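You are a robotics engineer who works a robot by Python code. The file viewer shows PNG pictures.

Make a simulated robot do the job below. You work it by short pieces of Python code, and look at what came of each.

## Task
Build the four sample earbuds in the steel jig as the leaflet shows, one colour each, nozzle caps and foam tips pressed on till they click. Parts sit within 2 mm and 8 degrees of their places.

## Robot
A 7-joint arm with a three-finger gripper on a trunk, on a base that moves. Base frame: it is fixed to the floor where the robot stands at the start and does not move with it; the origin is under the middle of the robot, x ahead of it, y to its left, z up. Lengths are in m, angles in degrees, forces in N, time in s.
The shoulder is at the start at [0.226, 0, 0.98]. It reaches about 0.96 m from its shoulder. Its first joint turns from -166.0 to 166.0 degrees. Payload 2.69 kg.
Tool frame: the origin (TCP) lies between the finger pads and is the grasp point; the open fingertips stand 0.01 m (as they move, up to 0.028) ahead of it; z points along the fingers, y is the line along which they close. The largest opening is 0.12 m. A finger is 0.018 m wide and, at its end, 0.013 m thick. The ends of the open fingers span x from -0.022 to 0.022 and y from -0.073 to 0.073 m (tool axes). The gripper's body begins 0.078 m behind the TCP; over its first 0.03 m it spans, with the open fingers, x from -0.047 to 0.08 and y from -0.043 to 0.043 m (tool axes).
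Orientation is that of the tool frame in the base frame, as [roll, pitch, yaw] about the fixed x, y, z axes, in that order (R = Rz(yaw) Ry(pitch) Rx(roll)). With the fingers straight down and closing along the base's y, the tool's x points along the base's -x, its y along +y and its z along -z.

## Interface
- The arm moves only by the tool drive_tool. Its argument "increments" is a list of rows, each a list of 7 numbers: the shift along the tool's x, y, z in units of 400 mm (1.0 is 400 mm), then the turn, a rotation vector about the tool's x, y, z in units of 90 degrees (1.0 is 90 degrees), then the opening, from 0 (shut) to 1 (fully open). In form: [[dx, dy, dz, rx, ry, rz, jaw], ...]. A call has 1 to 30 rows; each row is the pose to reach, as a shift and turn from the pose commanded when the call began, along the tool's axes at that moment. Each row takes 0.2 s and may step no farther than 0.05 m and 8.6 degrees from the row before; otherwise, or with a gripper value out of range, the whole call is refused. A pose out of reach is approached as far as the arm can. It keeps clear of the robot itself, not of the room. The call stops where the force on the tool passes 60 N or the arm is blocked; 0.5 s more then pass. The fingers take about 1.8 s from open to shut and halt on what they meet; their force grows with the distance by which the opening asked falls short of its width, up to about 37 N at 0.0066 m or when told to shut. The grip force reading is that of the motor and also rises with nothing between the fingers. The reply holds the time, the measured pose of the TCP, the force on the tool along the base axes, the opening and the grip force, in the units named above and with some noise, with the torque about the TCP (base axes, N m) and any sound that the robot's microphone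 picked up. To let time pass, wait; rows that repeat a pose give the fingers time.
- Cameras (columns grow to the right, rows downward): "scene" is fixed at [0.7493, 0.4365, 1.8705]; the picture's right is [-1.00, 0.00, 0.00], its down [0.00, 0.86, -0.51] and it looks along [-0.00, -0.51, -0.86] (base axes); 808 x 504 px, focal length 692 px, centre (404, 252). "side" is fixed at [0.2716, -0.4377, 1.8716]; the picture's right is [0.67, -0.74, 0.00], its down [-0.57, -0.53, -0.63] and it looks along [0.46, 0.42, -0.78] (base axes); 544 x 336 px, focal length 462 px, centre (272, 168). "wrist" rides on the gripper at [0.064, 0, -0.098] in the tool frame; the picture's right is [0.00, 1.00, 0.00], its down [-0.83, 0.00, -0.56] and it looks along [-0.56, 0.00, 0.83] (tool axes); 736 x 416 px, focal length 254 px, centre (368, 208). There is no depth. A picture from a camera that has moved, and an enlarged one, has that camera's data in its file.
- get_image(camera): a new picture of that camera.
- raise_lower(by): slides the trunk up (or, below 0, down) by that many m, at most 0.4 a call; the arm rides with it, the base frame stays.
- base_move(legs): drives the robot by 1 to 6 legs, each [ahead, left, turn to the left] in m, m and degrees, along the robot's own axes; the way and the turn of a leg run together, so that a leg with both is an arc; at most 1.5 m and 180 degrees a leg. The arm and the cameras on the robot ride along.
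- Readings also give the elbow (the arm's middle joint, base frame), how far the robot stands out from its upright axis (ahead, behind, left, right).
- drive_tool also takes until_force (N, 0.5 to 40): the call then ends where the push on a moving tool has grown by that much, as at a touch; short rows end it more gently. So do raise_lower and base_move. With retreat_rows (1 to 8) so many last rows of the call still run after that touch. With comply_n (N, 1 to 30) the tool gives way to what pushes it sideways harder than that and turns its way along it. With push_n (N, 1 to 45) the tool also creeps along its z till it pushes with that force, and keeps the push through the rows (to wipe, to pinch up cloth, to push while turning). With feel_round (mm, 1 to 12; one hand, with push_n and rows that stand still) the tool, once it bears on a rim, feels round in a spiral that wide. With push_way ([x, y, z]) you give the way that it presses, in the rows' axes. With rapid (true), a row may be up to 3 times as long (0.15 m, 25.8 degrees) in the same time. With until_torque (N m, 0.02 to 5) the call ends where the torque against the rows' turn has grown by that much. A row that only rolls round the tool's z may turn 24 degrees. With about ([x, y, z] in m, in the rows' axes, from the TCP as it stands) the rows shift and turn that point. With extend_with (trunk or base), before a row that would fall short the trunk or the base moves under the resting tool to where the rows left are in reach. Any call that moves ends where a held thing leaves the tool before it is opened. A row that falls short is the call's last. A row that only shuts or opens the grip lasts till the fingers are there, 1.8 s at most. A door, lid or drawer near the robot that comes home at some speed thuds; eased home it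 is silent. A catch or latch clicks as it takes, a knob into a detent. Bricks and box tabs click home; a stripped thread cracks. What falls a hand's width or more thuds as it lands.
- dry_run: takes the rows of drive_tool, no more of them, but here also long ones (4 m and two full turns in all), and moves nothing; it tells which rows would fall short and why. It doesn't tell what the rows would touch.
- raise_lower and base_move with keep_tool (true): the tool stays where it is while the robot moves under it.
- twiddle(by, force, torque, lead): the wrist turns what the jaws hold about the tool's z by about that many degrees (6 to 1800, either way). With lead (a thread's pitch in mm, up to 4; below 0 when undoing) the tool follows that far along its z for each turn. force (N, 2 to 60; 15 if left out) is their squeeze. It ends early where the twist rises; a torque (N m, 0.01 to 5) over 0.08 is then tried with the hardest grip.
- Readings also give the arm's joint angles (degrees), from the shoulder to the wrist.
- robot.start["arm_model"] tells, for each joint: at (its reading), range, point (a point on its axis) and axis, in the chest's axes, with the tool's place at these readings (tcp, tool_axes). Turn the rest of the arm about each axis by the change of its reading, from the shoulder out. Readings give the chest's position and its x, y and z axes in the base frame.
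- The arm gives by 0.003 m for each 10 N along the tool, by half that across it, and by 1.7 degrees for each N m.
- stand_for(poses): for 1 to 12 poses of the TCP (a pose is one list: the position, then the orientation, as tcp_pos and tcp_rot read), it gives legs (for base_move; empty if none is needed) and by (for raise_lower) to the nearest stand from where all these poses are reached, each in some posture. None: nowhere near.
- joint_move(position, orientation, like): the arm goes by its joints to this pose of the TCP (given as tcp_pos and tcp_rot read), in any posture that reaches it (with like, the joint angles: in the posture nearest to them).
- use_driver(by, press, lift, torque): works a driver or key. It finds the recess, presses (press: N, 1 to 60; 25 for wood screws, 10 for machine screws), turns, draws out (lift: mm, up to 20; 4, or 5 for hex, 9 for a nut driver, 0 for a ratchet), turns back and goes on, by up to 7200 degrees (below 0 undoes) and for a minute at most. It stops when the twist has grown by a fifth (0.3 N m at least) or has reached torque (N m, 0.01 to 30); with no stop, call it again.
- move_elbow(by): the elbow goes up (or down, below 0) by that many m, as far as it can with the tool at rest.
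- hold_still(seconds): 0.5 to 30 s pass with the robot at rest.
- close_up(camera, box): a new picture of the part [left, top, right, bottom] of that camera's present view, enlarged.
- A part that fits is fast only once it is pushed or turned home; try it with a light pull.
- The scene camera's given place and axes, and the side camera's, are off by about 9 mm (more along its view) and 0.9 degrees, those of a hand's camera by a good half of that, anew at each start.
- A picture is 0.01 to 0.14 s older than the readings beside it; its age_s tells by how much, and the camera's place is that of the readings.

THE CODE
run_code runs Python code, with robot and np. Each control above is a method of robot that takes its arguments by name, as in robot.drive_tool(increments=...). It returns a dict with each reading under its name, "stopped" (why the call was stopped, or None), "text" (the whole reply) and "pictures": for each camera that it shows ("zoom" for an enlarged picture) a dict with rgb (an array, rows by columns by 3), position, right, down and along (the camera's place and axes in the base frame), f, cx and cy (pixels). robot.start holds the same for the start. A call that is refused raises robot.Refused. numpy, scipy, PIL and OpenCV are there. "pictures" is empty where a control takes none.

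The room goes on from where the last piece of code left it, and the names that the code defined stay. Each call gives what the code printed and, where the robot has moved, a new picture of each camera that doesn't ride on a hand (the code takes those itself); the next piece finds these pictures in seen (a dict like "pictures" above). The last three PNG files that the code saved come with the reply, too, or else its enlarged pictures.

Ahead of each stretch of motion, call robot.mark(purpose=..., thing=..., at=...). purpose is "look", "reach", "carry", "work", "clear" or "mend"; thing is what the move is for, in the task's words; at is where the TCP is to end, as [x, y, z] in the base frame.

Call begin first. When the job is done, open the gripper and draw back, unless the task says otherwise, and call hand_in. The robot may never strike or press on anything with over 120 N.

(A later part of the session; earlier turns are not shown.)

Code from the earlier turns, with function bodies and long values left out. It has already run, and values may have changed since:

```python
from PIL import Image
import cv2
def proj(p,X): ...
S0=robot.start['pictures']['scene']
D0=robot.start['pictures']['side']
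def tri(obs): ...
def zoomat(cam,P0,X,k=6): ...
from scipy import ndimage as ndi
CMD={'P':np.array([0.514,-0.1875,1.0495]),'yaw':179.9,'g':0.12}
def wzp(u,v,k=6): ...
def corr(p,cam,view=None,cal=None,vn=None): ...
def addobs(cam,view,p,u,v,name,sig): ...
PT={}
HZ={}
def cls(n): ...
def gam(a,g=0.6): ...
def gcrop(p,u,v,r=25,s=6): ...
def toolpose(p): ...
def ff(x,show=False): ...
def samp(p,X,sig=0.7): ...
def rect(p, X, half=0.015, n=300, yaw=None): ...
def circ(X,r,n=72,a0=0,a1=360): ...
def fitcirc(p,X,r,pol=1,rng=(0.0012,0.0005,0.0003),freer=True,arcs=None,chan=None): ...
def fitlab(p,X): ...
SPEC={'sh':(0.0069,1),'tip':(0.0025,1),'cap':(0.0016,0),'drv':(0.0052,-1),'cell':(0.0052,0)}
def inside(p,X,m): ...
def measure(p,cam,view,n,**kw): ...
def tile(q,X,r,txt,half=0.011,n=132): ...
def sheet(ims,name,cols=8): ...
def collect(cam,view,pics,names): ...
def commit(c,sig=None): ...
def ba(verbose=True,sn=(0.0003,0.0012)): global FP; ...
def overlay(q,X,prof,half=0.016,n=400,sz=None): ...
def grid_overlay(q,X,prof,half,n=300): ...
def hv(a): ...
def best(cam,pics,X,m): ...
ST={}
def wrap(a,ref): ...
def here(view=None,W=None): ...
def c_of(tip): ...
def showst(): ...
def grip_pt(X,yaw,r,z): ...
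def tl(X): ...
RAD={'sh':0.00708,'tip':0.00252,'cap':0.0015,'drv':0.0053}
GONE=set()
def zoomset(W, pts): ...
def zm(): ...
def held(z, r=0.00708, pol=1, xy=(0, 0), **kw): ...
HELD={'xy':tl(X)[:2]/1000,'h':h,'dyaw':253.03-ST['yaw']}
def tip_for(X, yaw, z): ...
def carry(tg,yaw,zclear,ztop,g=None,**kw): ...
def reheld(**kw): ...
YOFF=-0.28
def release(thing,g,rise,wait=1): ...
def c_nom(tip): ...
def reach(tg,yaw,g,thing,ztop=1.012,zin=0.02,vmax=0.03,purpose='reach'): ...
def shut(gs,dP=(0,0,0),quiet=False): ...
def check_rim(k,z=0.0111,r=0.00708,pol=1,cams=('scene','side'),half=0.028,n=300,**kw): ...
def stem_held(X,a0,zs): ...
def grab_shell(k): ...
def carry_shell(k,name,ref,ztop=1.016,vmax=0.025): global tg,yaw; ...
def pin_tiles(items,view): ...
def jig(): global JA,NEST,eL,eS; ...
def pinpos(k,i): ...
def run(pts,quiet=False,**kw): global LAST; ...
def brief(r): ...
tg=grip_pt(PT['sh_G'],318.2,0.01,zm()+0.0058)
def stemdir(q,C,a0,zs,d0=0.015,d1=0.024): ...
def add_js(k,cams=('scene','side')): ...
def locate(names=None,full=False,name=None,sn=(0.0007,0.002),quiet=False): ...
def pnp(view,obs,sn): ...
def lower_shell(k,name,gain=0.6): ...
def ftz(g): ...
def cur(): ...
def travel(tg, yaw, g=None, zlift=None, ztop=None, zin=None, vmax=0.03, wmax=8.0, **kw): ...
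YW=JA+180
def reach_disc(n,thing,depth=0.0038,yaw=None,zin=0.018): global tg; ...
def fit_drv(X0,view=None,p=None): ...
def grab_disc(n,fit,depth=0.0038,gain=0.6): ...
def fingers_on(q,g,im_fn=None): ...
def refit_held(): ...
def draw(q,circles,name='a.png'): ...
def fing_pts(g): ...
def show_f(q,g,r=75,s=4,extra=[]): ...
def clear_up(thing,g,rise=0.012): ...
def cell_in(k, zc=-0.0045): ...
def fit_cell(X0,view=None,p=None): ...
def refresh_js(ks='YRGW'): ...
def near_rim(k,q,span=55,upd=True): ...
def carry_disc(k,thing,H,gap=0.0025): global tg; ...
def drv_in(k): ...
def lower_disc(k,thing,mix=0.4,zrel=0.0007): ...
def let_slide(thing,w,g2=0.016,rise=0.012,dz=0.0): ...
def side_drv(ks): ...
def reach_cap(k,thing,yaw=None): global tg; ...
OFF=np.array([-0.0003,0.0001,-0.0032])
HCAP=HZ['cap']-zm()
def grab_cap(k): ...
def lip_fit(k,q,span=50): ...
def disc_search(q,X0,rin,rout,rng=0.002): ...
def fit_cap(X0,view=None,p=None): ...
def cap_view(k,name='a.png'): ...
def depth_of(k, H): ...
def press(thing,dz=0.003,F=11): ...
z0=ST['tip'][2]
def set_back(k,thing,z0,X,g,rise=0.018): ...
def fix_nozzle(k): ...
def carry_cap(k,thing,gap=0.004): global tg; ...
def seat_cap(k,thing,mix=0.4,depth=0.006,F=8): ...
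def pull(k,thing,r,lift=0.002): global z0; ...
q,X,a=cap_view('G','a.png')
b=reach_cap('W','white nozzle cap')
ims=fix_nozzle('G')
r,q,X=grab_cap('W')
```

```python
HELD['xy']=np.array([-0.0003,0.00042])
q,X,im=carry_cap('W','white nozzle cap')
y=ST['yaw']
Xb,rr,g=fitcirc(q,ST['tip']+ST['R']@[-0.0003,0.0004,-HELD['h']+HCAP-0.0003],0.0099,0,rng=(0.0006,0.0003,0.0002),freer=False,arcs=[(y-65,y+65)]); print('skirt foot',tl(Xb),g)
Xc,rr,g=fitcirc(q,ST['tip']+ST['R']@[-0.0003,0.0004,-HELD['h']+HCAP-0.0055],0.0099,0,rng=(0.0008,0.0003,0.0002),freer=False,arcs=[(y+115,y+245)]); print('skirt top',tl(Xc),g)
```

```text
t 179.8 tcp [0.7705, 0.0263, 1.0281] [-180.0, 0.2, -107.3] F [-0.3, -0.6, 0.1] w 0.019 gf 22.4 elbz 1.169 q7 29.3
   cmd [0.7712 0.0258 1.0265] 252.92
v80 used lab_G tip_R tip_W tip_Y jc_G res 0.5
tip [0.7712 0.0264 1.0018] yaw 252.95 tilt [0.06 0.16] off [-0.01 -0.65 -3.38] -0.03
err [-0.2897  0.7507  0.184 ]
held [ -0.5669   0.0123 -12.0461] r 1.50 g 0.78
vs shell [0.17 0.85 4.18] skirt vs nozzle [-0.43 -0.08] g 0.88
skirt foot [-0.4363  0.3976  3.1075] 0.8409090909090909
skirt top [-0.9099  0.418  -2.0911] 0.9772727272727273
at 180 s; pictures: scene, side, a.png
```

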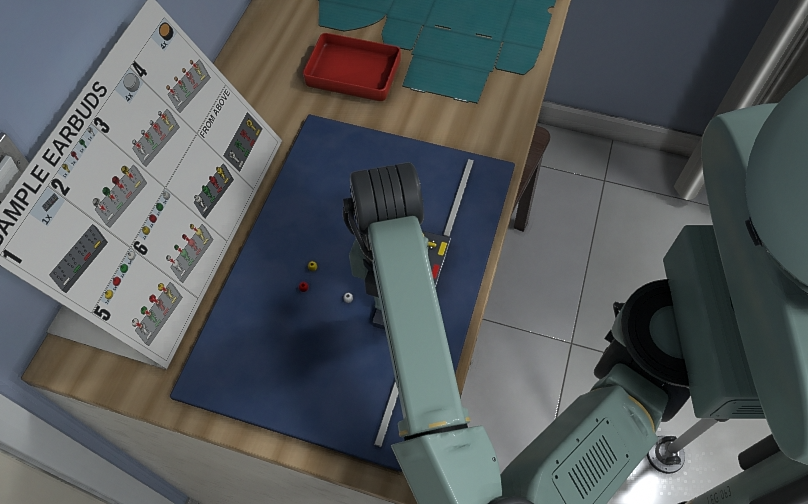

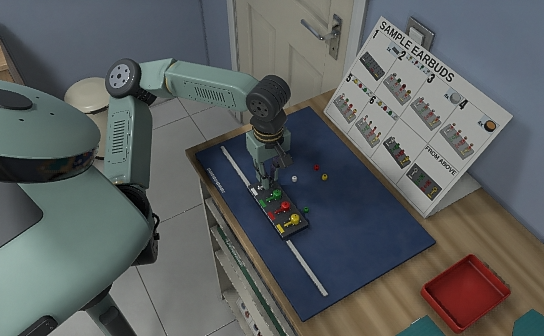

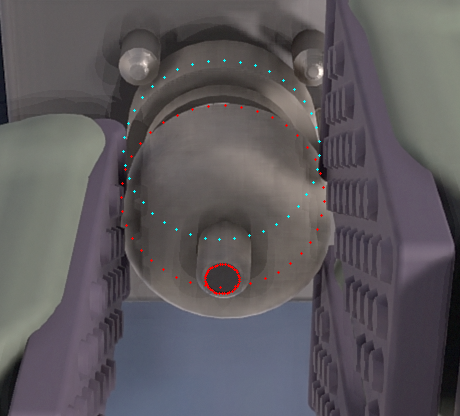

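```python
HELD['xy']=np.array([-0.0004,0.0004])
r=seat_cap('W','white nozzle cap',depth=0.0057)
q,X,a=cap_view('W','a.png')
if 'snap' in r['text'] and depth_of('W',HCAP)>0.0014:
    pull('W','white nozzle cap',r); q,X,b=cap_view('W',None); sheet([a,b],'a.png',2)
```

```text
t 181.3 tcp [0.7716, 0.0261, 1.0209] [-179.9, 0.2, -107.3] F [0.1, -0.7, 7.6] w 0.019 gf 22.0 elbz 1.1693 q7 29.0
   | heard: snap
   cmd [0.7713 0.0254 1.0166] 252.92
tip [0.7715 0.0253 0.9946] yaw 252.96 tilt [0.2  0.25] off [-0.2   0.07 -6.04] -0.04
depth 3.04
held [ -0.594    0.0697 -12.0452] r 1.50 g 0.71
vs shell [ 0.34 -0.23 -3.04] skirt vs nozzle [-0.33 -0.03] g 0.88
lifted 1.94 F [0.1, 0.7, 0.0] off [ 0.26 -0.39 -3.14]
held [ -0.5782   0.0587 -12.047 ] r 1.50 g 0.74
vs shell [-0.07  0.23 -0.57] skirt vs nozzle [-0.25 -0.13] g 0.85
at 182 s; pictures: scene, side, a.png
```

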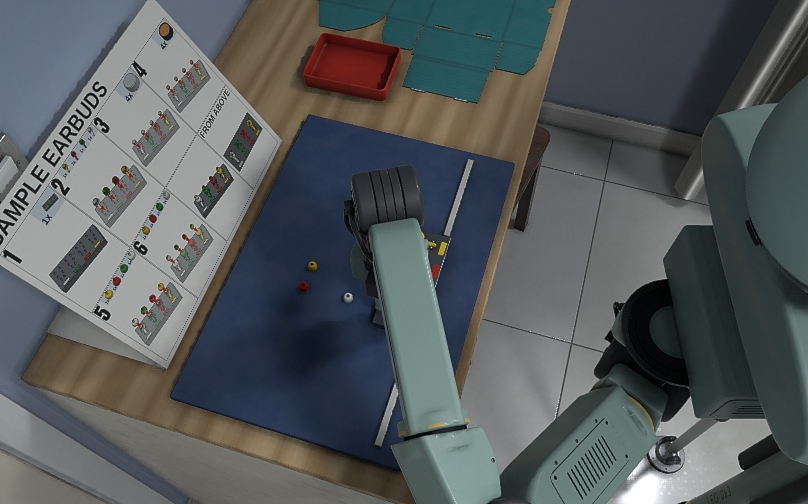

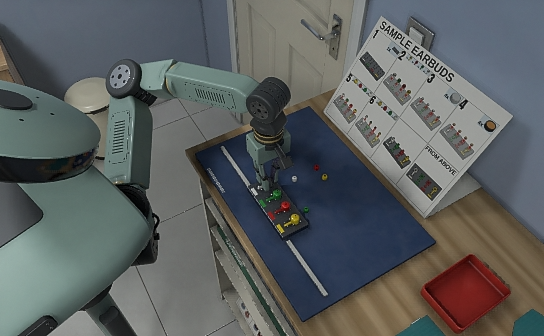

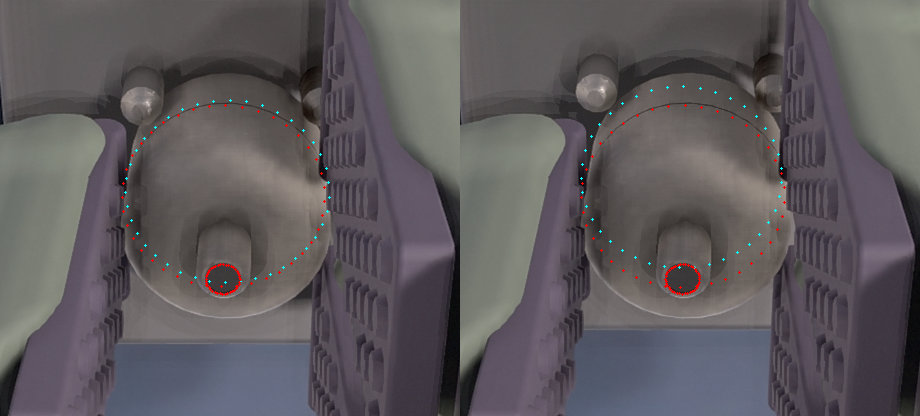

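```python
r=set_back('W','white earbud',z0-0.0002,X-0.0003*hv(YW+90),0.027); GONE.add('js_W')
HT=HZ['tip']-zm(); print('tip height',HT)
def fit_tip(X0,view=None,p=None):
    q=corr(p or wzp(368,178),'wrist',view or ST['view'])
    t=np.arange(-0.002,0.00201,0.0001); D=np.array([[a,b,0] for a in t for b in t]); X0=np.asarray(X0,float)
    A=samp(q,X0+D[:,None]+circ([0,0,0],0.00232,40)[None]).mean(2); B=samp(q,X0+D[:,None]+circ([0,0,0],0.00272,40)[None]).mean(2)
    sc=np.sqrt(np.maximum(B-A,0)).mean(1)
    return (q,)+fitcirc(q,X0+D[sc.argmax()],0.00252,1,rng=(0.0003,0.0002),freer=False)
def reach_tip(k,thing,yaw=None,g=0.021,zin=0.022,ztop=1.026):
    global tg
    n='tip_'+k; yaw=yaw or YW
    tg=grip_pt(PT[n],yaw,0.0063,zm()+0.0026)
    robot.mark(purpose='reach',thing=thing,at=list(map(float,tg+[0,0,0.028])))
    r=travel(tg,yaw,g,ztop=ztop,zin=zin)
    locate(); print('err',(ST['tip']-tg)*1000,'tip over mat %.2f'%((ST['tip'][2]-zm())*1000))
    q,X,rr,gq=fit_tip(PT[n]); print(tl(X),gq); return overlay(q,X-[0,0,0.005],[(2.5,5),(6.3,-1),(6.3,-3.5)],0.013,260)
b=reach_tip('W','white foam tip')
ims=[b]
for k in 'YRG': fix_nozzle(k)
ims+=fix_nozzle('W')
sheet(ims,'a.png',3)
```

```text
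tip height 0.010159351946527062
t 186.7 tcp [0.8362, -0.0036, 0.9948] [179.9, 0.0, -107.1] F [-1.1, 0.7, 1.0] w 0.0216 gf 0.0 elbz 1.1535 q7 33.6
   cmd [ 0.8359 -0.0019  0.9942] 252.92
v83 used jc_G jc_R tip_R tip_Y res 0.8
tip [ 0.8367 -0.0024  0.9686] yaw 252.99 tilt [-0.23  0.03] off [-0.78  0.5  -2.43] -0.07
err [ 0.4847 -0.4023 -0.7734] tip over mat 1.83
[-0.5038  1.7382 -8.3262] 0.6
Y scene [-0.22 -0.32 24.26] g 0.86 | Y side [-0.28 -0.41 24.26] g 0.88 | both [-0.23 -0.37 24.17] miss 0.01
R scene [-0.29  0.25 24.26] g 0.80 | R side [-0.29  0.33 24.26] g 0.87 | both [-0.3   0.29 24.32] miss 0.02
G scene [ 0.04 -0.68 24.26] g 0.68 | G side [ 0.09 -0.69 24.26] g 0.88 | 
W scene [-0.32 -0.02 24.26] g 0.94 | W side [-0.42 -0.16 24.26] g 0.83 | both [-0.32 -0.08 24.11] miss 0.01
at 187 s; pictures: scene, side, a.png
```

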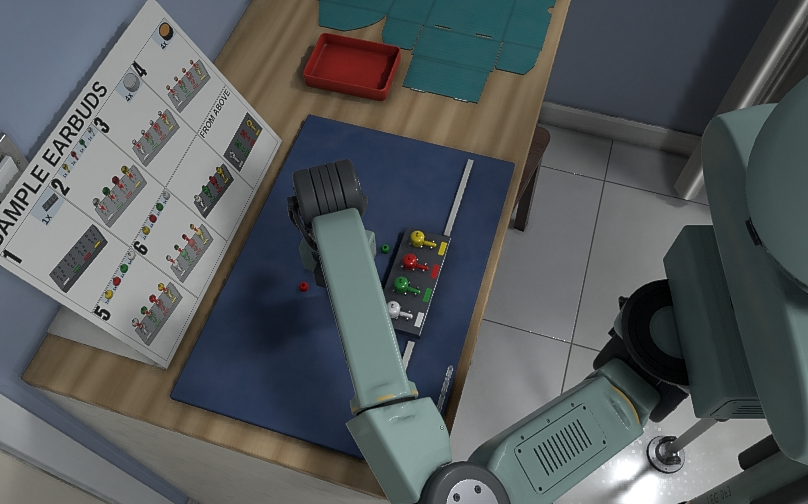

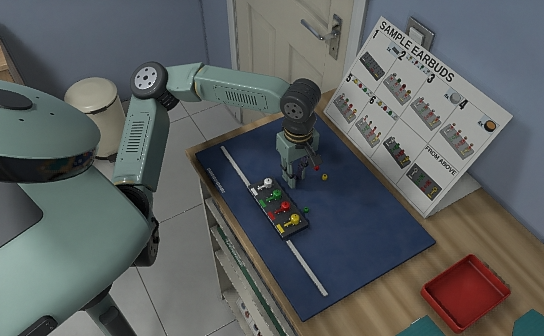

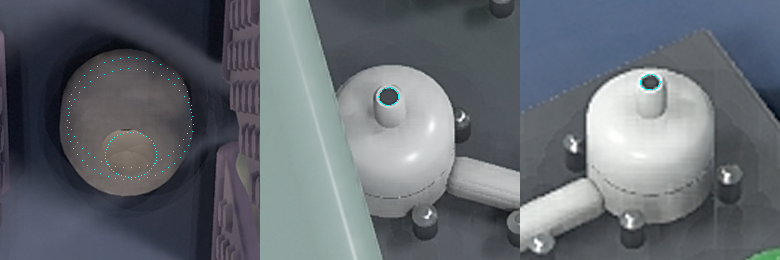

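```python
q=corr(wzp(368,178),'wrist',ST['view']); X0=PT['tip_W'].copy(); print('model',tl(X0))
ANG=np.arange(0,360,4.0)
def silh(q,X,y,rho=None,w=0.0006):
    U=np.array([hv(y+a) for a in ANG])
    if rho is None: t=np.arange(0.0036,0.0115,0.00002); rr=np.zeros(len(ANG))[:,None]+t
    else: t=np.arange(-w,w,0.00002); rr=rho[:,None]+t
    S=samp(q,X+rr[...,None]*U[:,None,:]); g=np.linalg.norm(ndi.gaussian_filter1d(S,3,axis=1,order=1,mode='nearest'),axis=2)
    k=g.argmax(1); return rr[np.arange(len(ANG)),k],g.max(1),U
RHO,st,U=silh(q,X0,ST['yaw']); print((RHO[::5]*1000).round(1))
RHO=ndi.gaussian_filter1d(ndi.median_filter(RHO,5,mode='wrap'),1,mode='wrap')
def fit_body(q,X0):
    y=ST['yaw']; X=np.array(X0,float); use=(np.abs(wrap(ANG,0))<42)|(np.abs(ANG-180)<70)
    for w in (0.0012,0.0006,0.0003):
        rr,st,U=silh(q,X,y,RHO,w); Pn=RHO[:,None]*U[:,:2]; Tn=np.roll(Pn,-1,0)-np.roll(Pn,1,0); N=np.c_[Tn[:,1],-Tn[:,0]]; N/=np.linalg.norm(N,axis=1)[:,None]
        b=((rr-RHO)*(N*U[:,:2]).sum(1))[use]; A=N[use]; ww=np.ones(len(b))
        for sc in (0.5,0.3,0.2,0.1,0.1):
            x=np.linalg.lstsq(A*ww[:,None],b*ww,rcond=None)[0]; e=b-A@x; ww=1/(1+(e/max(sc*w,0.00005))**2)
        X[:2]+=x
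    return X,float(np.mean(np.abs(e)<0.00012))
def grab_tip(k):
    n='tip_'+k; q=corr(wzp(368,178),'wrist',ST['view']); X,g=fit_body(q,PT[n]); print('seen',tl(X),g)
    t=grip_pt(X,ST['yaw'],0.0063,zm()+0.0024); d=(t-ST['tip'])*[0.5,0.5,0.5]
    r=shut([0.018,0.0145,0.0075,0.0075],dP=d)
    GONE.add(n); locate(quiet=True)
    HELD.update(h=PT[n][2]-ST['tip'][2],xy=np.array([-0.00015,0.00065]))
    return (r,)+held_tip()
def held_tip():
    X0=ST['tip']+ST['R']@[HELD['xy'][0],HELD['xy'][1],-HELD['h']]
    q,Xh,rr,gh=fit_tip(X0); Xb,gb=fit_body(q,X0); print('hole',tl(Xh).round(2),'g %.2f'%gh,'body',tl(Xb).round(2),'g %.2f'%gb)
    if gb>0.6: HELD['xy']=tl(Xb)[:2]/1000
    return q,ST['tip']+ST['R']@[HELD['xy'][0],HELD['xy'][1],-HELD['h']]
def draw_tip(q,X,extra=[],name='a.png'):
    im=np.ascontiguousarray(gam(q['rgb'].astype(float),0.7)); U=np.array([hv(ST['yaw']+a) for a in ANG])
    for u in np.r_[proj(q,X+RHO[::2,None]*U[::2]),proj(q,circ(X,0.0025,20))]: cv2.circle(im,(int(u[0]),int(u[1])),1,(255,0,0),-1)
    for Y,rr in extra:
        for u in proj(q,circ(Y,rr,30)): cv2.circle(im,(int(u[0]),int(u[1])),1,(0,255,255),-1)
    im=im[:,190:550]
    if name: Image.fromarray(im).save(name)
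    return im
a=draw_tip(q,X0)
assert abs(RHO[22]+RHO[67]-0.0122)<0.0012
r,q,X=grab_tip('W')
sheet([a,draw_tip(q,X,name=None)],'a.png',2)
```

```text
model [-0.2344  1.2521 -8.3279]
[11.  10.5  9.   7.3  6.4  5.6  5.2  5.   4.9  4.9  4.9  5.  10.2  8.9 11.3 11.3  8.9  9.8]
Traceback (most recent call last):
  File "code86", line 42, in <module>
    assert abs(RHO[22]+RHO[67]-0.0122)<0.0012
           ^^^^^^^^^^^^^^^^^^^^^^^^^^^^^^^^^^
AssertionError
at 187 s; pictures: a.png
```

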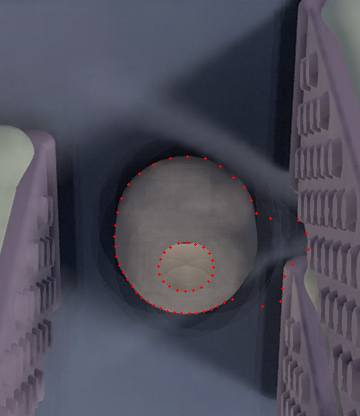

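```python
RHO,st,U=silh(q,X0,ST['yaw'])
RHO[46:]=RHO[1:45][::-1]
RHO=ndi.gaussian_filter1d(ndi.median_filter(RHO,3,mode='wrap'),1,mode='wrap')
Xb,g=fit_body(q,X0); print((Xb-X0)*1000,g)
a=draw_tip(q,Xb)
assert g>0.6 and np.linalg.norm(Xb-X0)<0.0003
r,q,X=grab_tip('W')
sheet([a,draw_tip(q,X,name=None)],'a.png',2)
```

```text
[-0.0076  0.0052  0.    ] 0.875
seen [-0.238   1.2585 -8.3279] 0.875
t 187.9 tcp [0.8365, -0.0019, 0.9955] [179.9, 0.0, -107.1] F [-0.5, -0.5, 0.0] w 0.0107 gf 17.9 elbz 1.1546 q7 33.7
   | mean force: [0.08, 0.41, 0.04]
   cmd [ 0.8357 -0.0017  0.9945] 252.92
hole [-0.33  1.15 -8.44] g 0.58 body [-0.62  0.93 -8.44] g 0.91
at 188 s; pictures: scene, side, a.png
```

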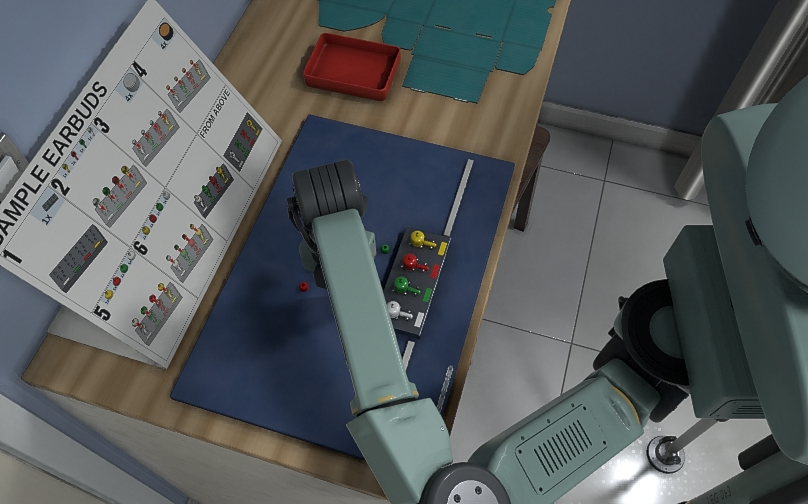

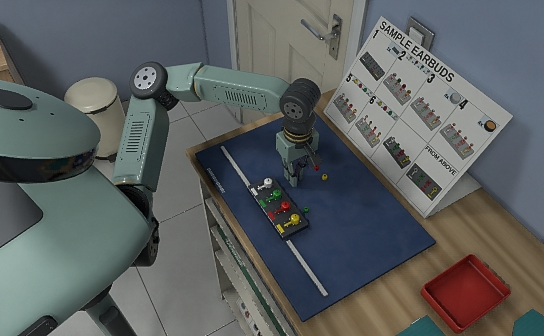

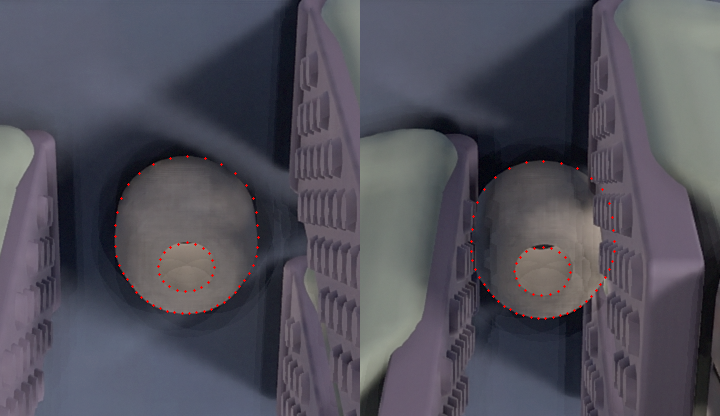

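```python
for k in 'YRGW': PT['jc_'+k][2]=HZ['lab']+0.02423
def carry_tip(k,thing,gap=0.004,zlift=1.0):
    global tg
    J=PT['jc_'+k]; yaw=CMD['yaw']-YOFF
    tg=tip_for(J,yaw,J[2]+gap+HT-HELD['h'])
    robot.mark(purpose='carry',thing=thing,at=list(map(float,tg+[0,0,0.018])))
    r=travel(tg,yaw,zlift=zlift,ztop=1.032,zin=0.01)
    locate(names=[n for n in PT if n!='jc_'+k]); print('err',(ST['tip']-tg)*1000)
    return tip_view(k)
def tip_view(k,name='a.png'):
    J=PT['jc_'+k]; q,X=held_tip(); print('foot vs nozzle',((X-J-[0,0,HT])*1000).round(2))
    return q,X,draw_tip(q,X,[(J,0.0023),(J-[0,0,0.0152],0.0099)],name)
YOFF=-0.12
q,X,im=carry_tip('W','white foam tip')
```

```text
t 190.1 tcp [0.7717, 0.0261, 1.0393] [-180.0, -0.1, -107.2] F [-0.2, 0.3, -0.1] w 0.0107 gf 18.2 elbz 1.1789 q7 29.8
   cmd [0.7709 0.0257 1.0381] 252.92
v85 used lab_G lab_W tip_R tip_Y jc_G res 0.8
tip [0.772  0.0251 1.0124] yaw 253.02 tilt [-0.04  0.01] off [-1.06  0.59 -2.32] -0.10
err [ 0.764  -0.4867 -0.8836]
hole [-0.47  1.12 -8.44] g 0.63 body [-0.54  0.96 -8.44] g 0.82
foot vs nozzle [ 0.71 -0.55  3.12]
at 190 s; pictures: scene, side, a.png
```

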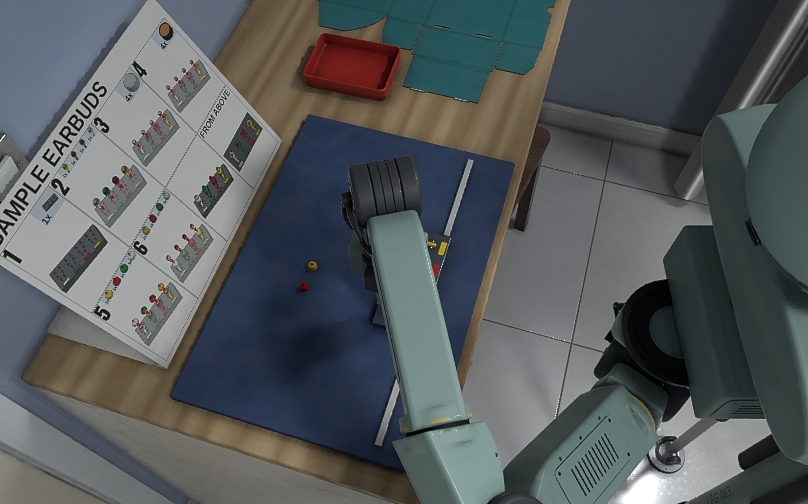

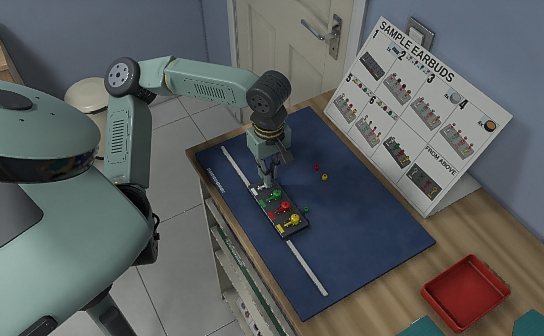

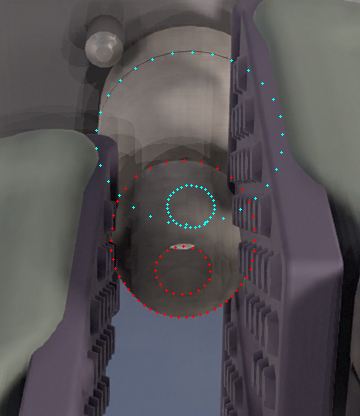

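```python
def tdepth(k): return PT['jc_'+k][2]-(ST['tip'][2]+HELD['h']-HT)
def seat_tip(k,thing,mix=0.4,depth=0.0085,F=5):
    J=PT['jc_'+k]; t=tip_for(J,ST['yaw'],J[2]-depth+HT-HELD['h']); P=CMD['P'].copy()
    d=t-ST['tip']; d[:2]+=(1-mix)*(OFF-ST['off'])[:2]
    robot.mark(purpose='work',thing=thing,at=list(map(float,t+[0,0,0.031])))
    pts=[(P+[d[0],d[1],d[2]*f],CMD['yaw'],CMD['g']) for f in (0.07,0.17,0.28,0.42,0.6,0.8,1.0)]
    r=run(pts,until_force=F)
    locate(names=[n for n in PT if n!='jc_'+k],quiet=True); showst(); print('depth %.2f'%(tdepth(k)*1000))
    return r
r=seat_tip('W','white foam tip')
q,X,a=tip_view('W')
```

```text
t 191.9 tcp [0.7727, 0.0257, 1.0294] [-180.0, -0.2, -107.2] F [-0.1, -0.3, 3.0] w 0.0107 gf 18.1 elbz 1.1734 q7 29.5
   | heard: snap
   cmd [0.7707 0.0259 1.0264] 252.92
tip [0.7712 0.0255 1.0022] yaw 253.01 tilt [-0.   -0.08] off [-0.5   0.48 -3.73] -0.09
depth 7.08
hole [-0.32  1.09 -8.44] g 0.73 body [-0.62  0.85 -8.44] g 0.66
foot vs nozzle [ 0.03 -0.14 -7.08]
at 192 s; pictures: scene, side, a.png
```

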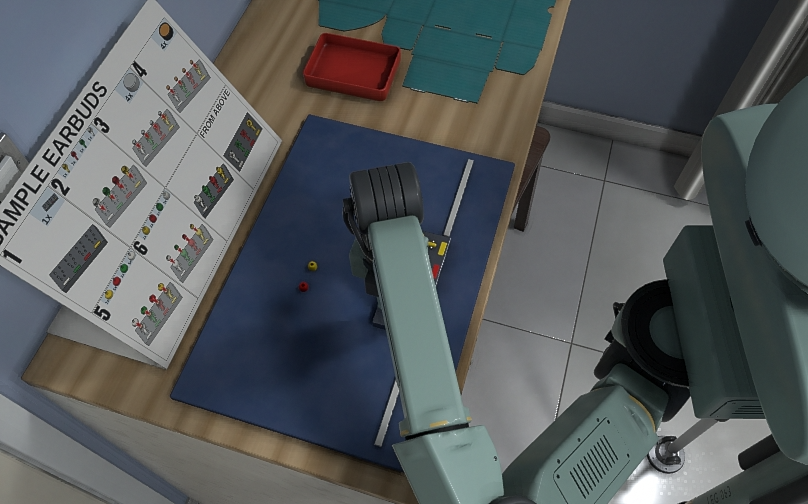

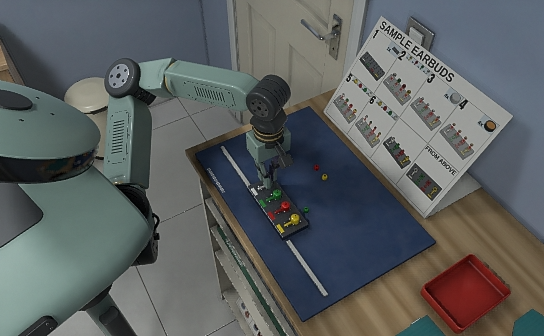

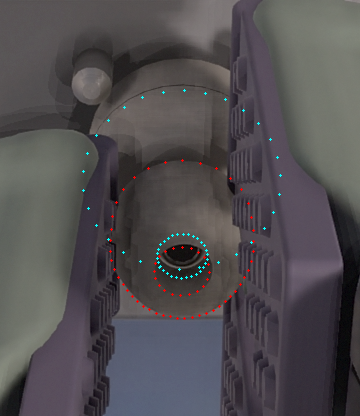

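```python
pull('W','white foam tip',r); q,X,b=tip_view('W',None); sheet([a,b],'a.png',2)
```

```text
lifted 1.97 F [-0.8, 0.0, 0.5] off [-0.32  0.41 -3.17]
hole [-0.32  1.08 -8.44] g 0.86 body [-0.55  0.96 -8.44] g 0.79
foot vs nozzle [-0.27 -0.11 -4.91]
at 193 s; pictures: scene, side, a.png
```

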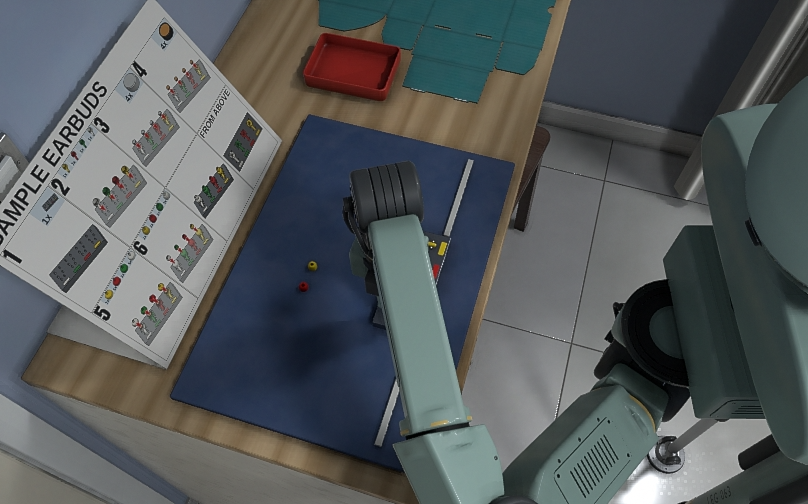

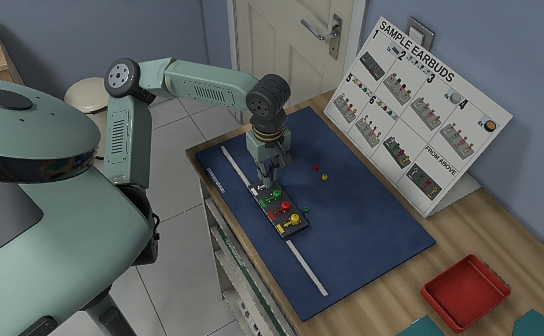

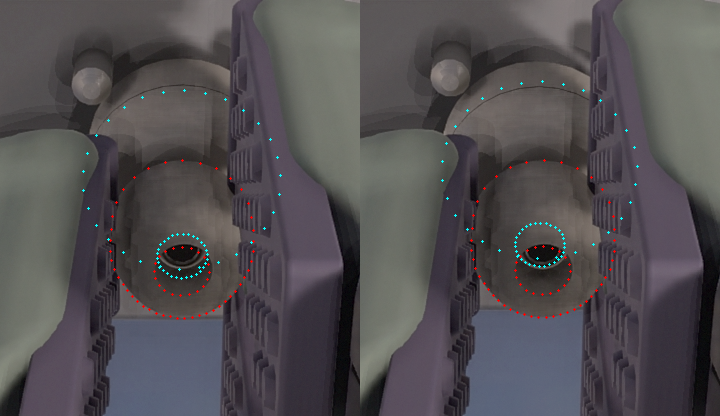

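```python
r=set_back('W','white earbud',z0,X,0.019,rise=0.016); GONE.add('jc_W')
b=reach_tip('R','red foam tip')
SPEC['jt']=SPEC['tip']; RAD['jt']=0.00252
def fix_tip(k,h=0.028,n=260):
    obs=[]; ims=[]; X0=NEST[k]+[0,0,h]
    for cam,P0 in (('scene',S0),('side',D0)):
        q=corr(zoomat(cam,corr(P0,cam),X0),cam)
        t=np.arange(-0.002,0.00201,0.0001); D=np.array([[a,b,0] for a in t for b in t])
        A=samp(q,X0+D[:,None]+circ([0,0,0],0.0021,40)[None]).mean(2); B=samp(q,X0+D[:,None]+circ([0,0,0],0.0029,40)[None]).mean(2)
        X,rr,g=fitcirc(q,X0+D[np.sqrt(np.maximum(B-A,0)).mean(1).argmax()],0.00252,1,rng=(0.0004,0.0003),freer=False)
        print(k,cam,((X-NEST[k])*1000).round(2),'g %.2f'%g,end=' | '); ims.append(overlay(q,X-[0,0,0.015],[(2.5,15)],0.024,n))
        if g>0.65: obs.append((q,*proj(q,X)))
    if len(obs)==2:
        Xt,e=tri(obs); print('both',((Xt-NEST[k])*1000).round(2),'miss %.2f'%(e[0]*1000)); PT['jt_'+k]=Xt
    else: print()
    return ims
ims=[b]+fix_tip('W'); sheet(ims,'a.png',3)
for k in 'YRG': fix_nozzle(k); PT['jc_'+k][2]=HZ['lab']+0.02423
```

```text
t 198.2 tcp [0.9017, -0.0203, 0.9958] [179.9, 0.3, -107.2] F [-0.3, -0.6, -0.7] w 0.0208 gf 0.1 elbz 1.1547 q7 40.7
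   cmd [ 0.9016 -0.0192  0.9942] 253.08
v88 used tip_R tip_Y res 0.3
tip [ 0.9023 -0.0194  0.9695] yaw 253.01 tilt [-0.08  0.22] off [-0.7   0.28 -3.33] 0.06
err [ 0.3961 -0.1786  0.1274] tip over mat 2.73
[-0.1541  1.0437 -7.4289] 0.9
W scene [-0.27  0.17 28.  ] g 1.00 | W side [-0.12  0.38 28.  ] g 0.90 | both [-0.26  0.27 28.21] miss 0.02
Y scene [-0.21 -0.3  24.26] g 0.83 | Y side [-0.28 -0.4  24.26] g 0.83 | both [-0.22 -0.36 24.16] miss 0.01
R scene [-0.3   0.27 24.26] g 0.89 | R side [-0.26  0.34 24.26] g 0.88 | both [-0.3   0.31 24.33] miss 0.00
G scene [ 0.05 -0.69 24.26] g 0.67 | G side [ 0.07 -0.67 24.26] g 0.91 |
at 198 s; pictures: scene, side, a.png
```

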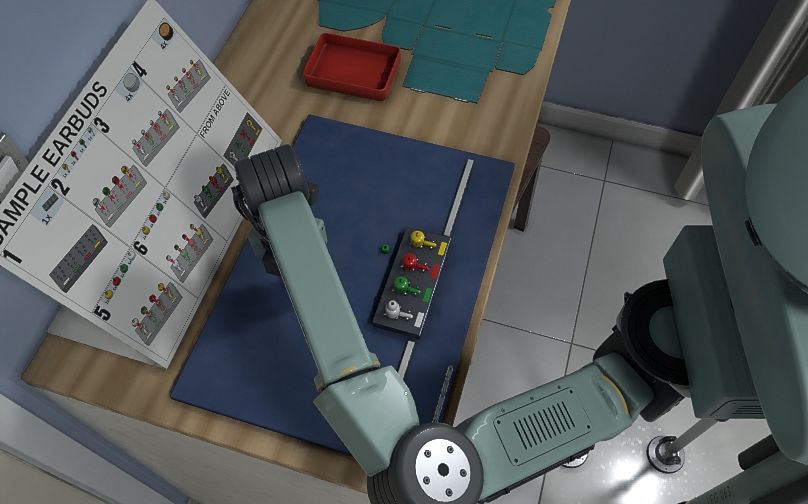

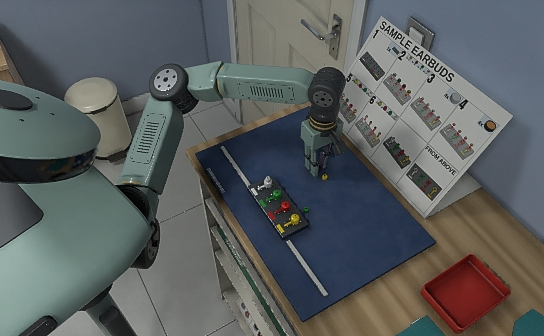

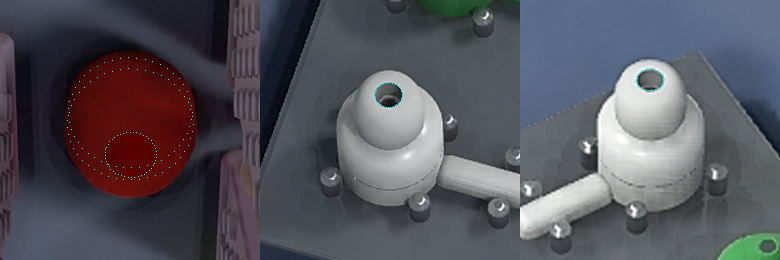

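```python
HZ['jt']=PT['jt_W'][2]; YOFF=-0.05
r,q,X=grab_tip('R'); a=draw_tip(q,X,name='b.png')
assert 0.010<r['grip_width']<0.012
q,X,im=carry_tip('R','red foam tip')
```

```text
seen [-0.0823  1.06   -7.4291] 0.9107142857142857
t 199.6 tcp [0.9017, -0.0202, 0.9958] [179.9, 0.3, -107.2] F [0.5, 0.1, 1.1] w 0.0114 gf 17.1 elbz 1.1547 q7 40.7
   | mean force: [-0.11, -0.25, -0.07]
   cmd [ 0.9014 -0.0191  0.994 ] 253.08
v89 used jt_W tip_Y res 0.2
tip [ 0.9023 -0.0193  0.9694] yaw 253.03 tilt [-0.09  0.2 ] off [-0.9   0.25 -3.36] 0.05
hole [-1.51  3.11 -7.55] g 0.64 body [-0.97  0.78 -7.56] g 0.86
t 202.2 tcp [0.7466, -0.0499, 1.0416] [179.9, 0.3, -107.2] F [-0.2, -0.5, -0.3] w 0.0114 gf 16.8 elbz 1.2005 q7 19.8
   cmd [ 0.7476 -0.0508  1.0389] 253.08
v90 used lab_Y tip_G tip_Y jc_Y jc_G jt_W res 0.7
tip [ 0.7467 -0.0505  1.0141] yaw 253.04 tilt [-0.04  0.17] off [ 0.86 -0.29 -3.15] 0.04
err [-1.1565  0.3908 -0.0514]
hole [-1.01  0.71 -7.56] g 0.82 body [-0.87  0.78 -7.56] g 0.96
foot vs nozzle [-1.17  0.27  3.95]
at 202 s; pictures: scene, side, b.png, a.png
```

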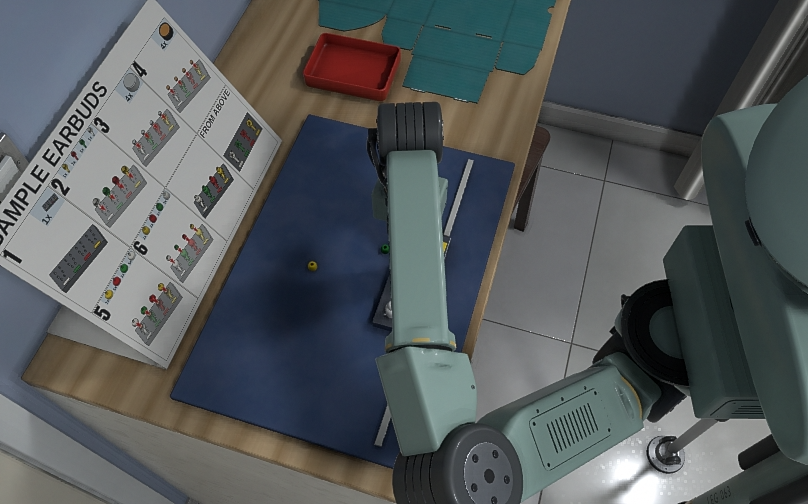

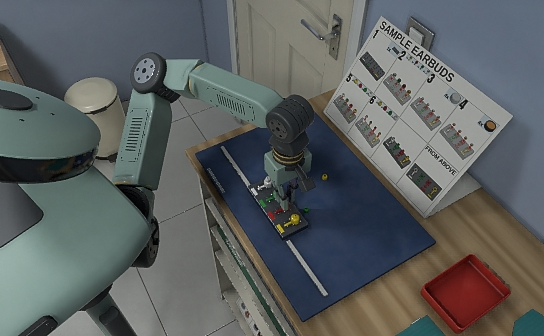

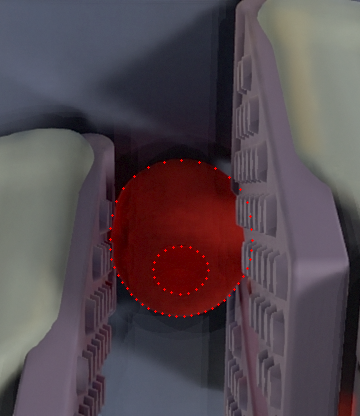

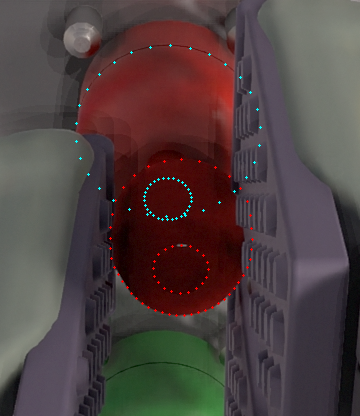

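```python
def regroove():
    dx=-0.0003-HELD['xy'][0]; HELD['h']+=dx/0.54; HELD['xy'][0]=-0.0003; print('h',HELD['h'])
regroove(); q,X,_=tip_view('R',None)
r=seat_tip('R','red foam tip',depth=0.0085,F=7)
q,X,a=tip_view('R')
if 'snap' in r['text'] and tdepth('R')>0.005:
    pull('R','red foam tip',r); q,X,b=tip_view('R',None); sheet([a,b],'a.png',2)
```

```text
h 0.008612778918606161
hole [-0.41  0.68 -8.61] g 0.87 body [-0.24  0.79 -8.61] g 0.86
foot vs nozzle [-1.36 -0.33  5.  ]
t 204.4 tcp [0.7481, -0.0487, 1.0297] [179.9, 0.2, -107.2] F [1.3, -0.4, 1.0] w 0.0114 gf 16.9 elbz 1.1941 q7 19.7
   | heard: snap
   | stopped in row 7: the force on the tool changed by as much as was asked; the commanded pose now lies on the row's line, as far along as the tool got
   cmd [ 0.7482 -0.0503  1.0285] 253.08
tip [ 0.7483 -0.0504  1.003 ] yaw 253.05 tilt [-0.05  0.13] off [-0.04  0.16 -2.47] 0.03
depth 6.12
hole [-2.52 -0.14 -8.61] g 0.63 body [-0.24  0.8  -8.61] g 0.82
foot vs nozzle [ 0.19 -0.24 -6.12]
lifted 1.45 F [0.6, -1.0, 0.8] off [-0.17 -0.57 -2.65]
hole [-2.54 -0.11 -8.61] g 0.67 body [-0.23  0.8  -8.61] g 0.80
foot vs nozzle [ 0.31  0.48 -4.6 ]
at 205 s; pictures: scene, side, a.png
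```

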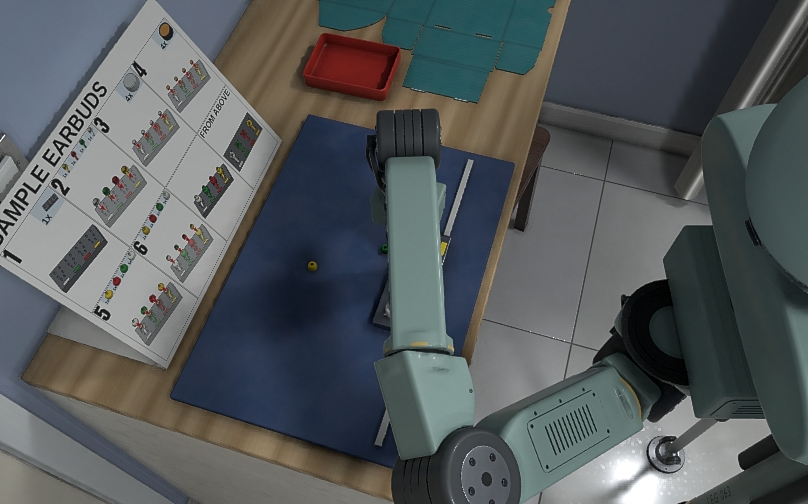

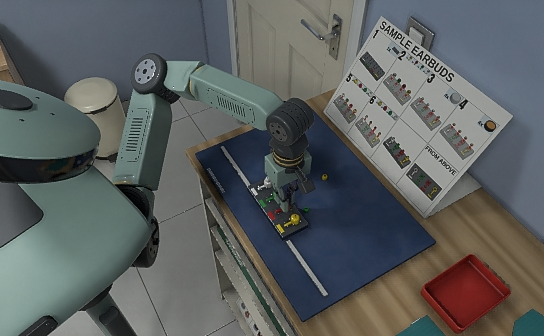

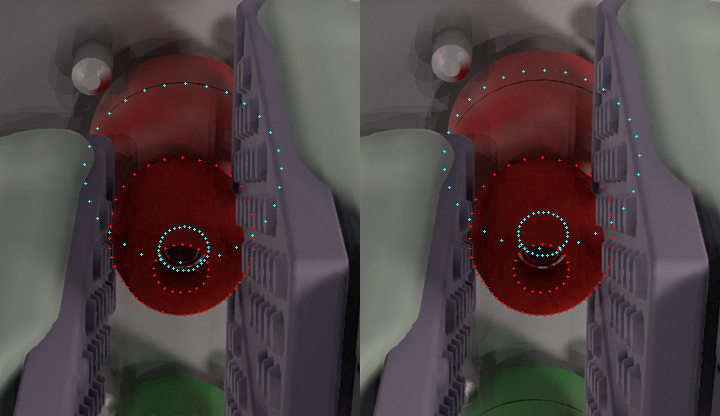

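```python
r=set_back('R','red earbud',z0,X,0.019,rise=0.016); GONE.add('jc_R')
OFF=np.array([-0.0003,0.0,-0.0029])
b=reach_tip('Y','yellow foam tip',ztop=1.028)
ims=[b]+fix_tip('R',0.0282); sheet(ims,'a.png',3)
for k in 'YG': fix_nozzle(k); PT['jc_'+k][2]=HZ['lab']+0.02423
```

```text
t 210.4 tcp [0.8923, -0.0537, 0.9967] [-179.9, 0.1, -106.8] F [-0.2, -0.2, 0.2] w 0.021 gf 0.0 elbz 1.1602 q7 36.6
   cmd [ 0.8912 -0.0537  0.9945] 253.15
v93 used jt_W tip_G tip_Y res 0.3
tip [ 0.8922 -0.0539  0.9696] yaw 253.39 tilt [0.08 0.04] off [-1.    0.12 -3.1 ] -0.24
err [ 0.7012 -0.124   0.1979] tip over mat 2.80
[-0.0116  1.3011 -7.363 ] 0.7
R scene [-0.05  0.2  28.2 ] g 1.00 | R side [-0.03  0.17 28.2 ] g 0.86 | both [-0.04  0.18 28.19] miss 0.01
Y scene [-0.21 -0.31 24.26] g 0.89 | Y side [-0.29 -0.38 24.26] g 0.79 | both [-0.23 -0.35 24.17] miss 0.02
G scene [ 0.08 -0.7  24.26] g 0.66 | G side [ 0.06 -0.66 24.26] g 0.90 |
at 210 s; pictures: scene, side, a.png
```

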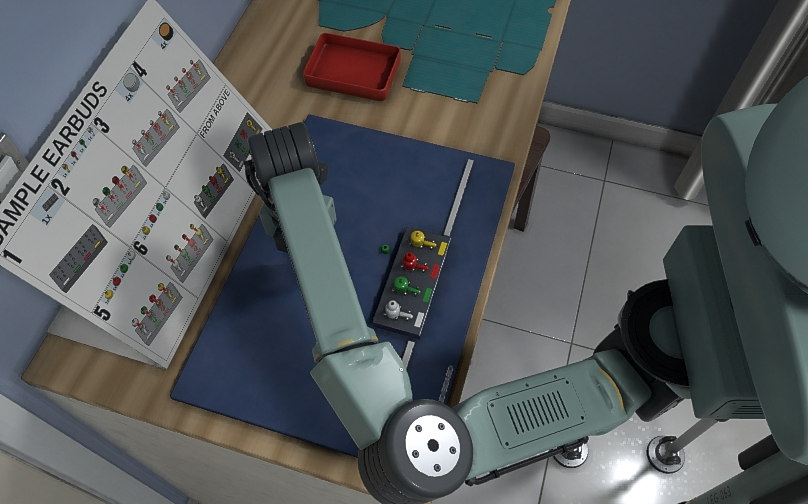

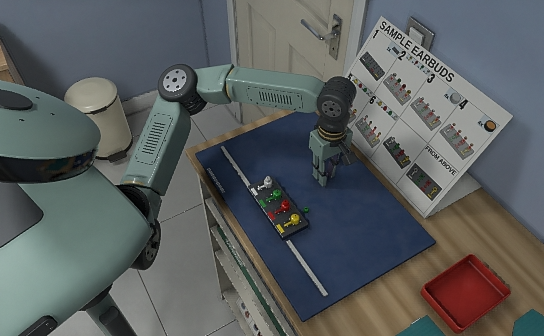

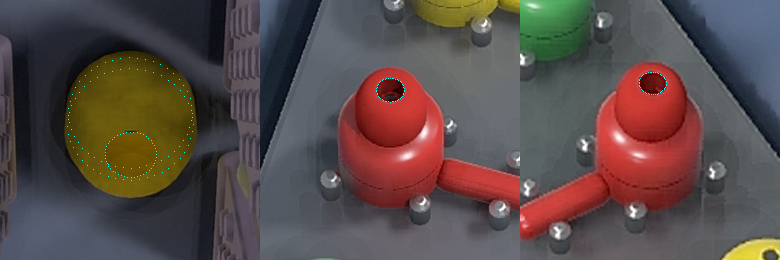

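```python
YOFF=-0.15
r,q,X=grab_tip('Y'); a=draw_tip(q,X,name='b.png')
assert 0.010<r['grip_width']<0.012 and -0.0013<HELD['xy'][0]<0.0001
regroove()
q,X,im=carry_tip('Y','yellow foam tip')
```

```text
seen [ 0.0334  1.3262 -7.363 ] 0.9285714285714286
t 211.6 tcp [0.8905, -0.0525, 0.9959] [-180.0, 0.0, -106.9] F [1.0, -0.4, 0.4] w 0.0115 gf 17.3 elbz 1.1561 q7 36.5
   | mean force: [0.09, -0.04, 0.13]
   cmd [ 0.8909 -0.0537  0.9943] 253.15
v94 used jt_W tip_G res 0.2
tip [ 0.8911 -0.053   0.9695] yaw 253.43 tilt [-0.   -0.02] off [-0.14 -0.71 -3.22] -0.28
hole [-2.11  0.77 -7.44] g 0.71 body [-0.49  0.75 -7.44] g 0.95
h 0.0078028113344488165
t 214.3 tcp [0.7375, -0.0883, 1.0411] [-180.0, 0.0, -106.8] F [0.5, -0.1, 0.1] w 0.0115 gf 17.4 elbz 1.194 q7 13.5
   cmd [ 0.7362 -0.0892  1.039 ] 253.15
v95 used lab_Y tip_G jc_G jt_W jt_R res 0.9
tip [ 0.7368 -0.0889  1.015 ] yaw 253.42 tilt [ 0.03 -0.04] off [-0.56 -0.33 -3.99] -0.27
err [0.2635 0.3311 1.087 ]
hole [-0.29  0.84 -7.8 ] g 0.83 body [-0.23  0.8  -7.8 ] g 0.73
foot vs nozzle [0.19 0.28 5.09]
at 214 s; pictures: scene, side, b.png, a.png
```

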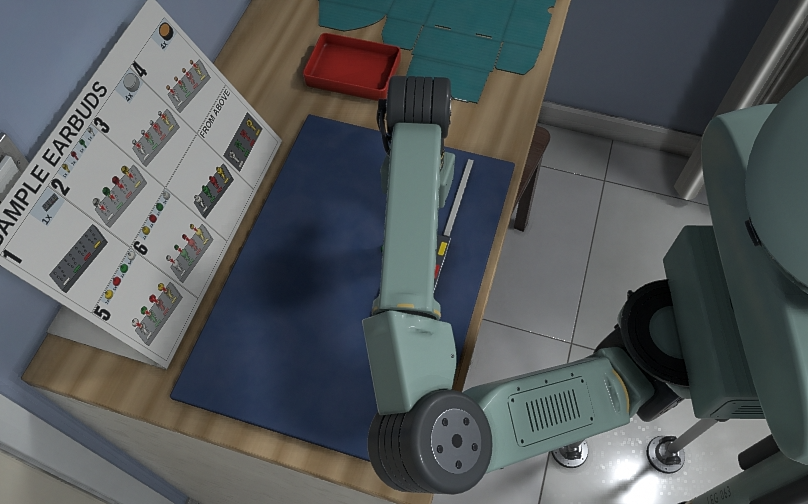

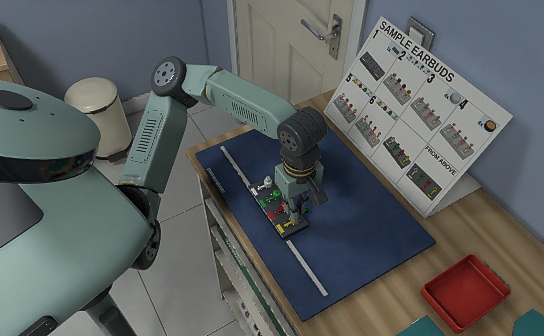

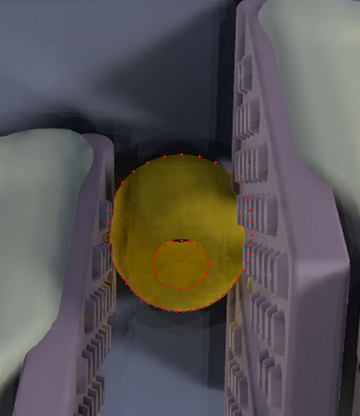

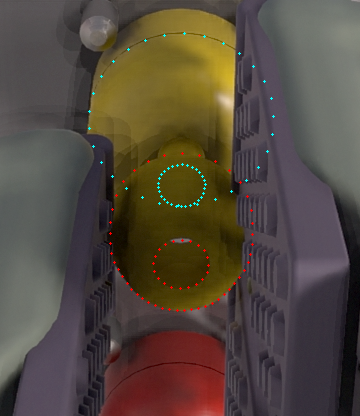

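```python
r=seat_tip('Y','yellow foam tip',depth=0.008,F=7)
q,X,a=tip_view('Y')
if 'snap' in r['text'] and tdepth('Y')>0.005:
    pull('Y','yellow foam tip',r); q,X,b=tip_view('Y',None); sheet([a,b],'a.png',2)
```

```text
t 216.1 tcp [0.7353, -0.0883, 1.0295] [-179.9, 0.0, -106.8] F [-0.5, 0.0, 5.2] w 0.0115 gf 17.8 elbz 1.1893 q7 13.1
   | heard: snap
   cmd [ 0.7362 -0.0893  1.0259] 253.15
tip [ 0.7367 -0.0893  1.0029] yaw 253.40 tilt [0.08 0.02] off [-0.5   0.05 -4.97] -0.25
depth 7.02
hole [-0.14  0.87 -7.8 ] g 0.78 body [-0.21  0.79 -7.8 ] g 0.84
foot vs nozzle [ 0.09 -0.2  -7.02]
lifted 1.71 F [0.4, -0.1, -0.2] off [-0.54 -0.1  -2.61]
hole [-0.14  0.87 -7.8 ] g 0.74 body [-0.22  0.79 -7.8 ] g 0.86
foot vs nozzle [ 0.14 -0.05 -4.94]
at 217 s; pictures: scene, side, a.png
```

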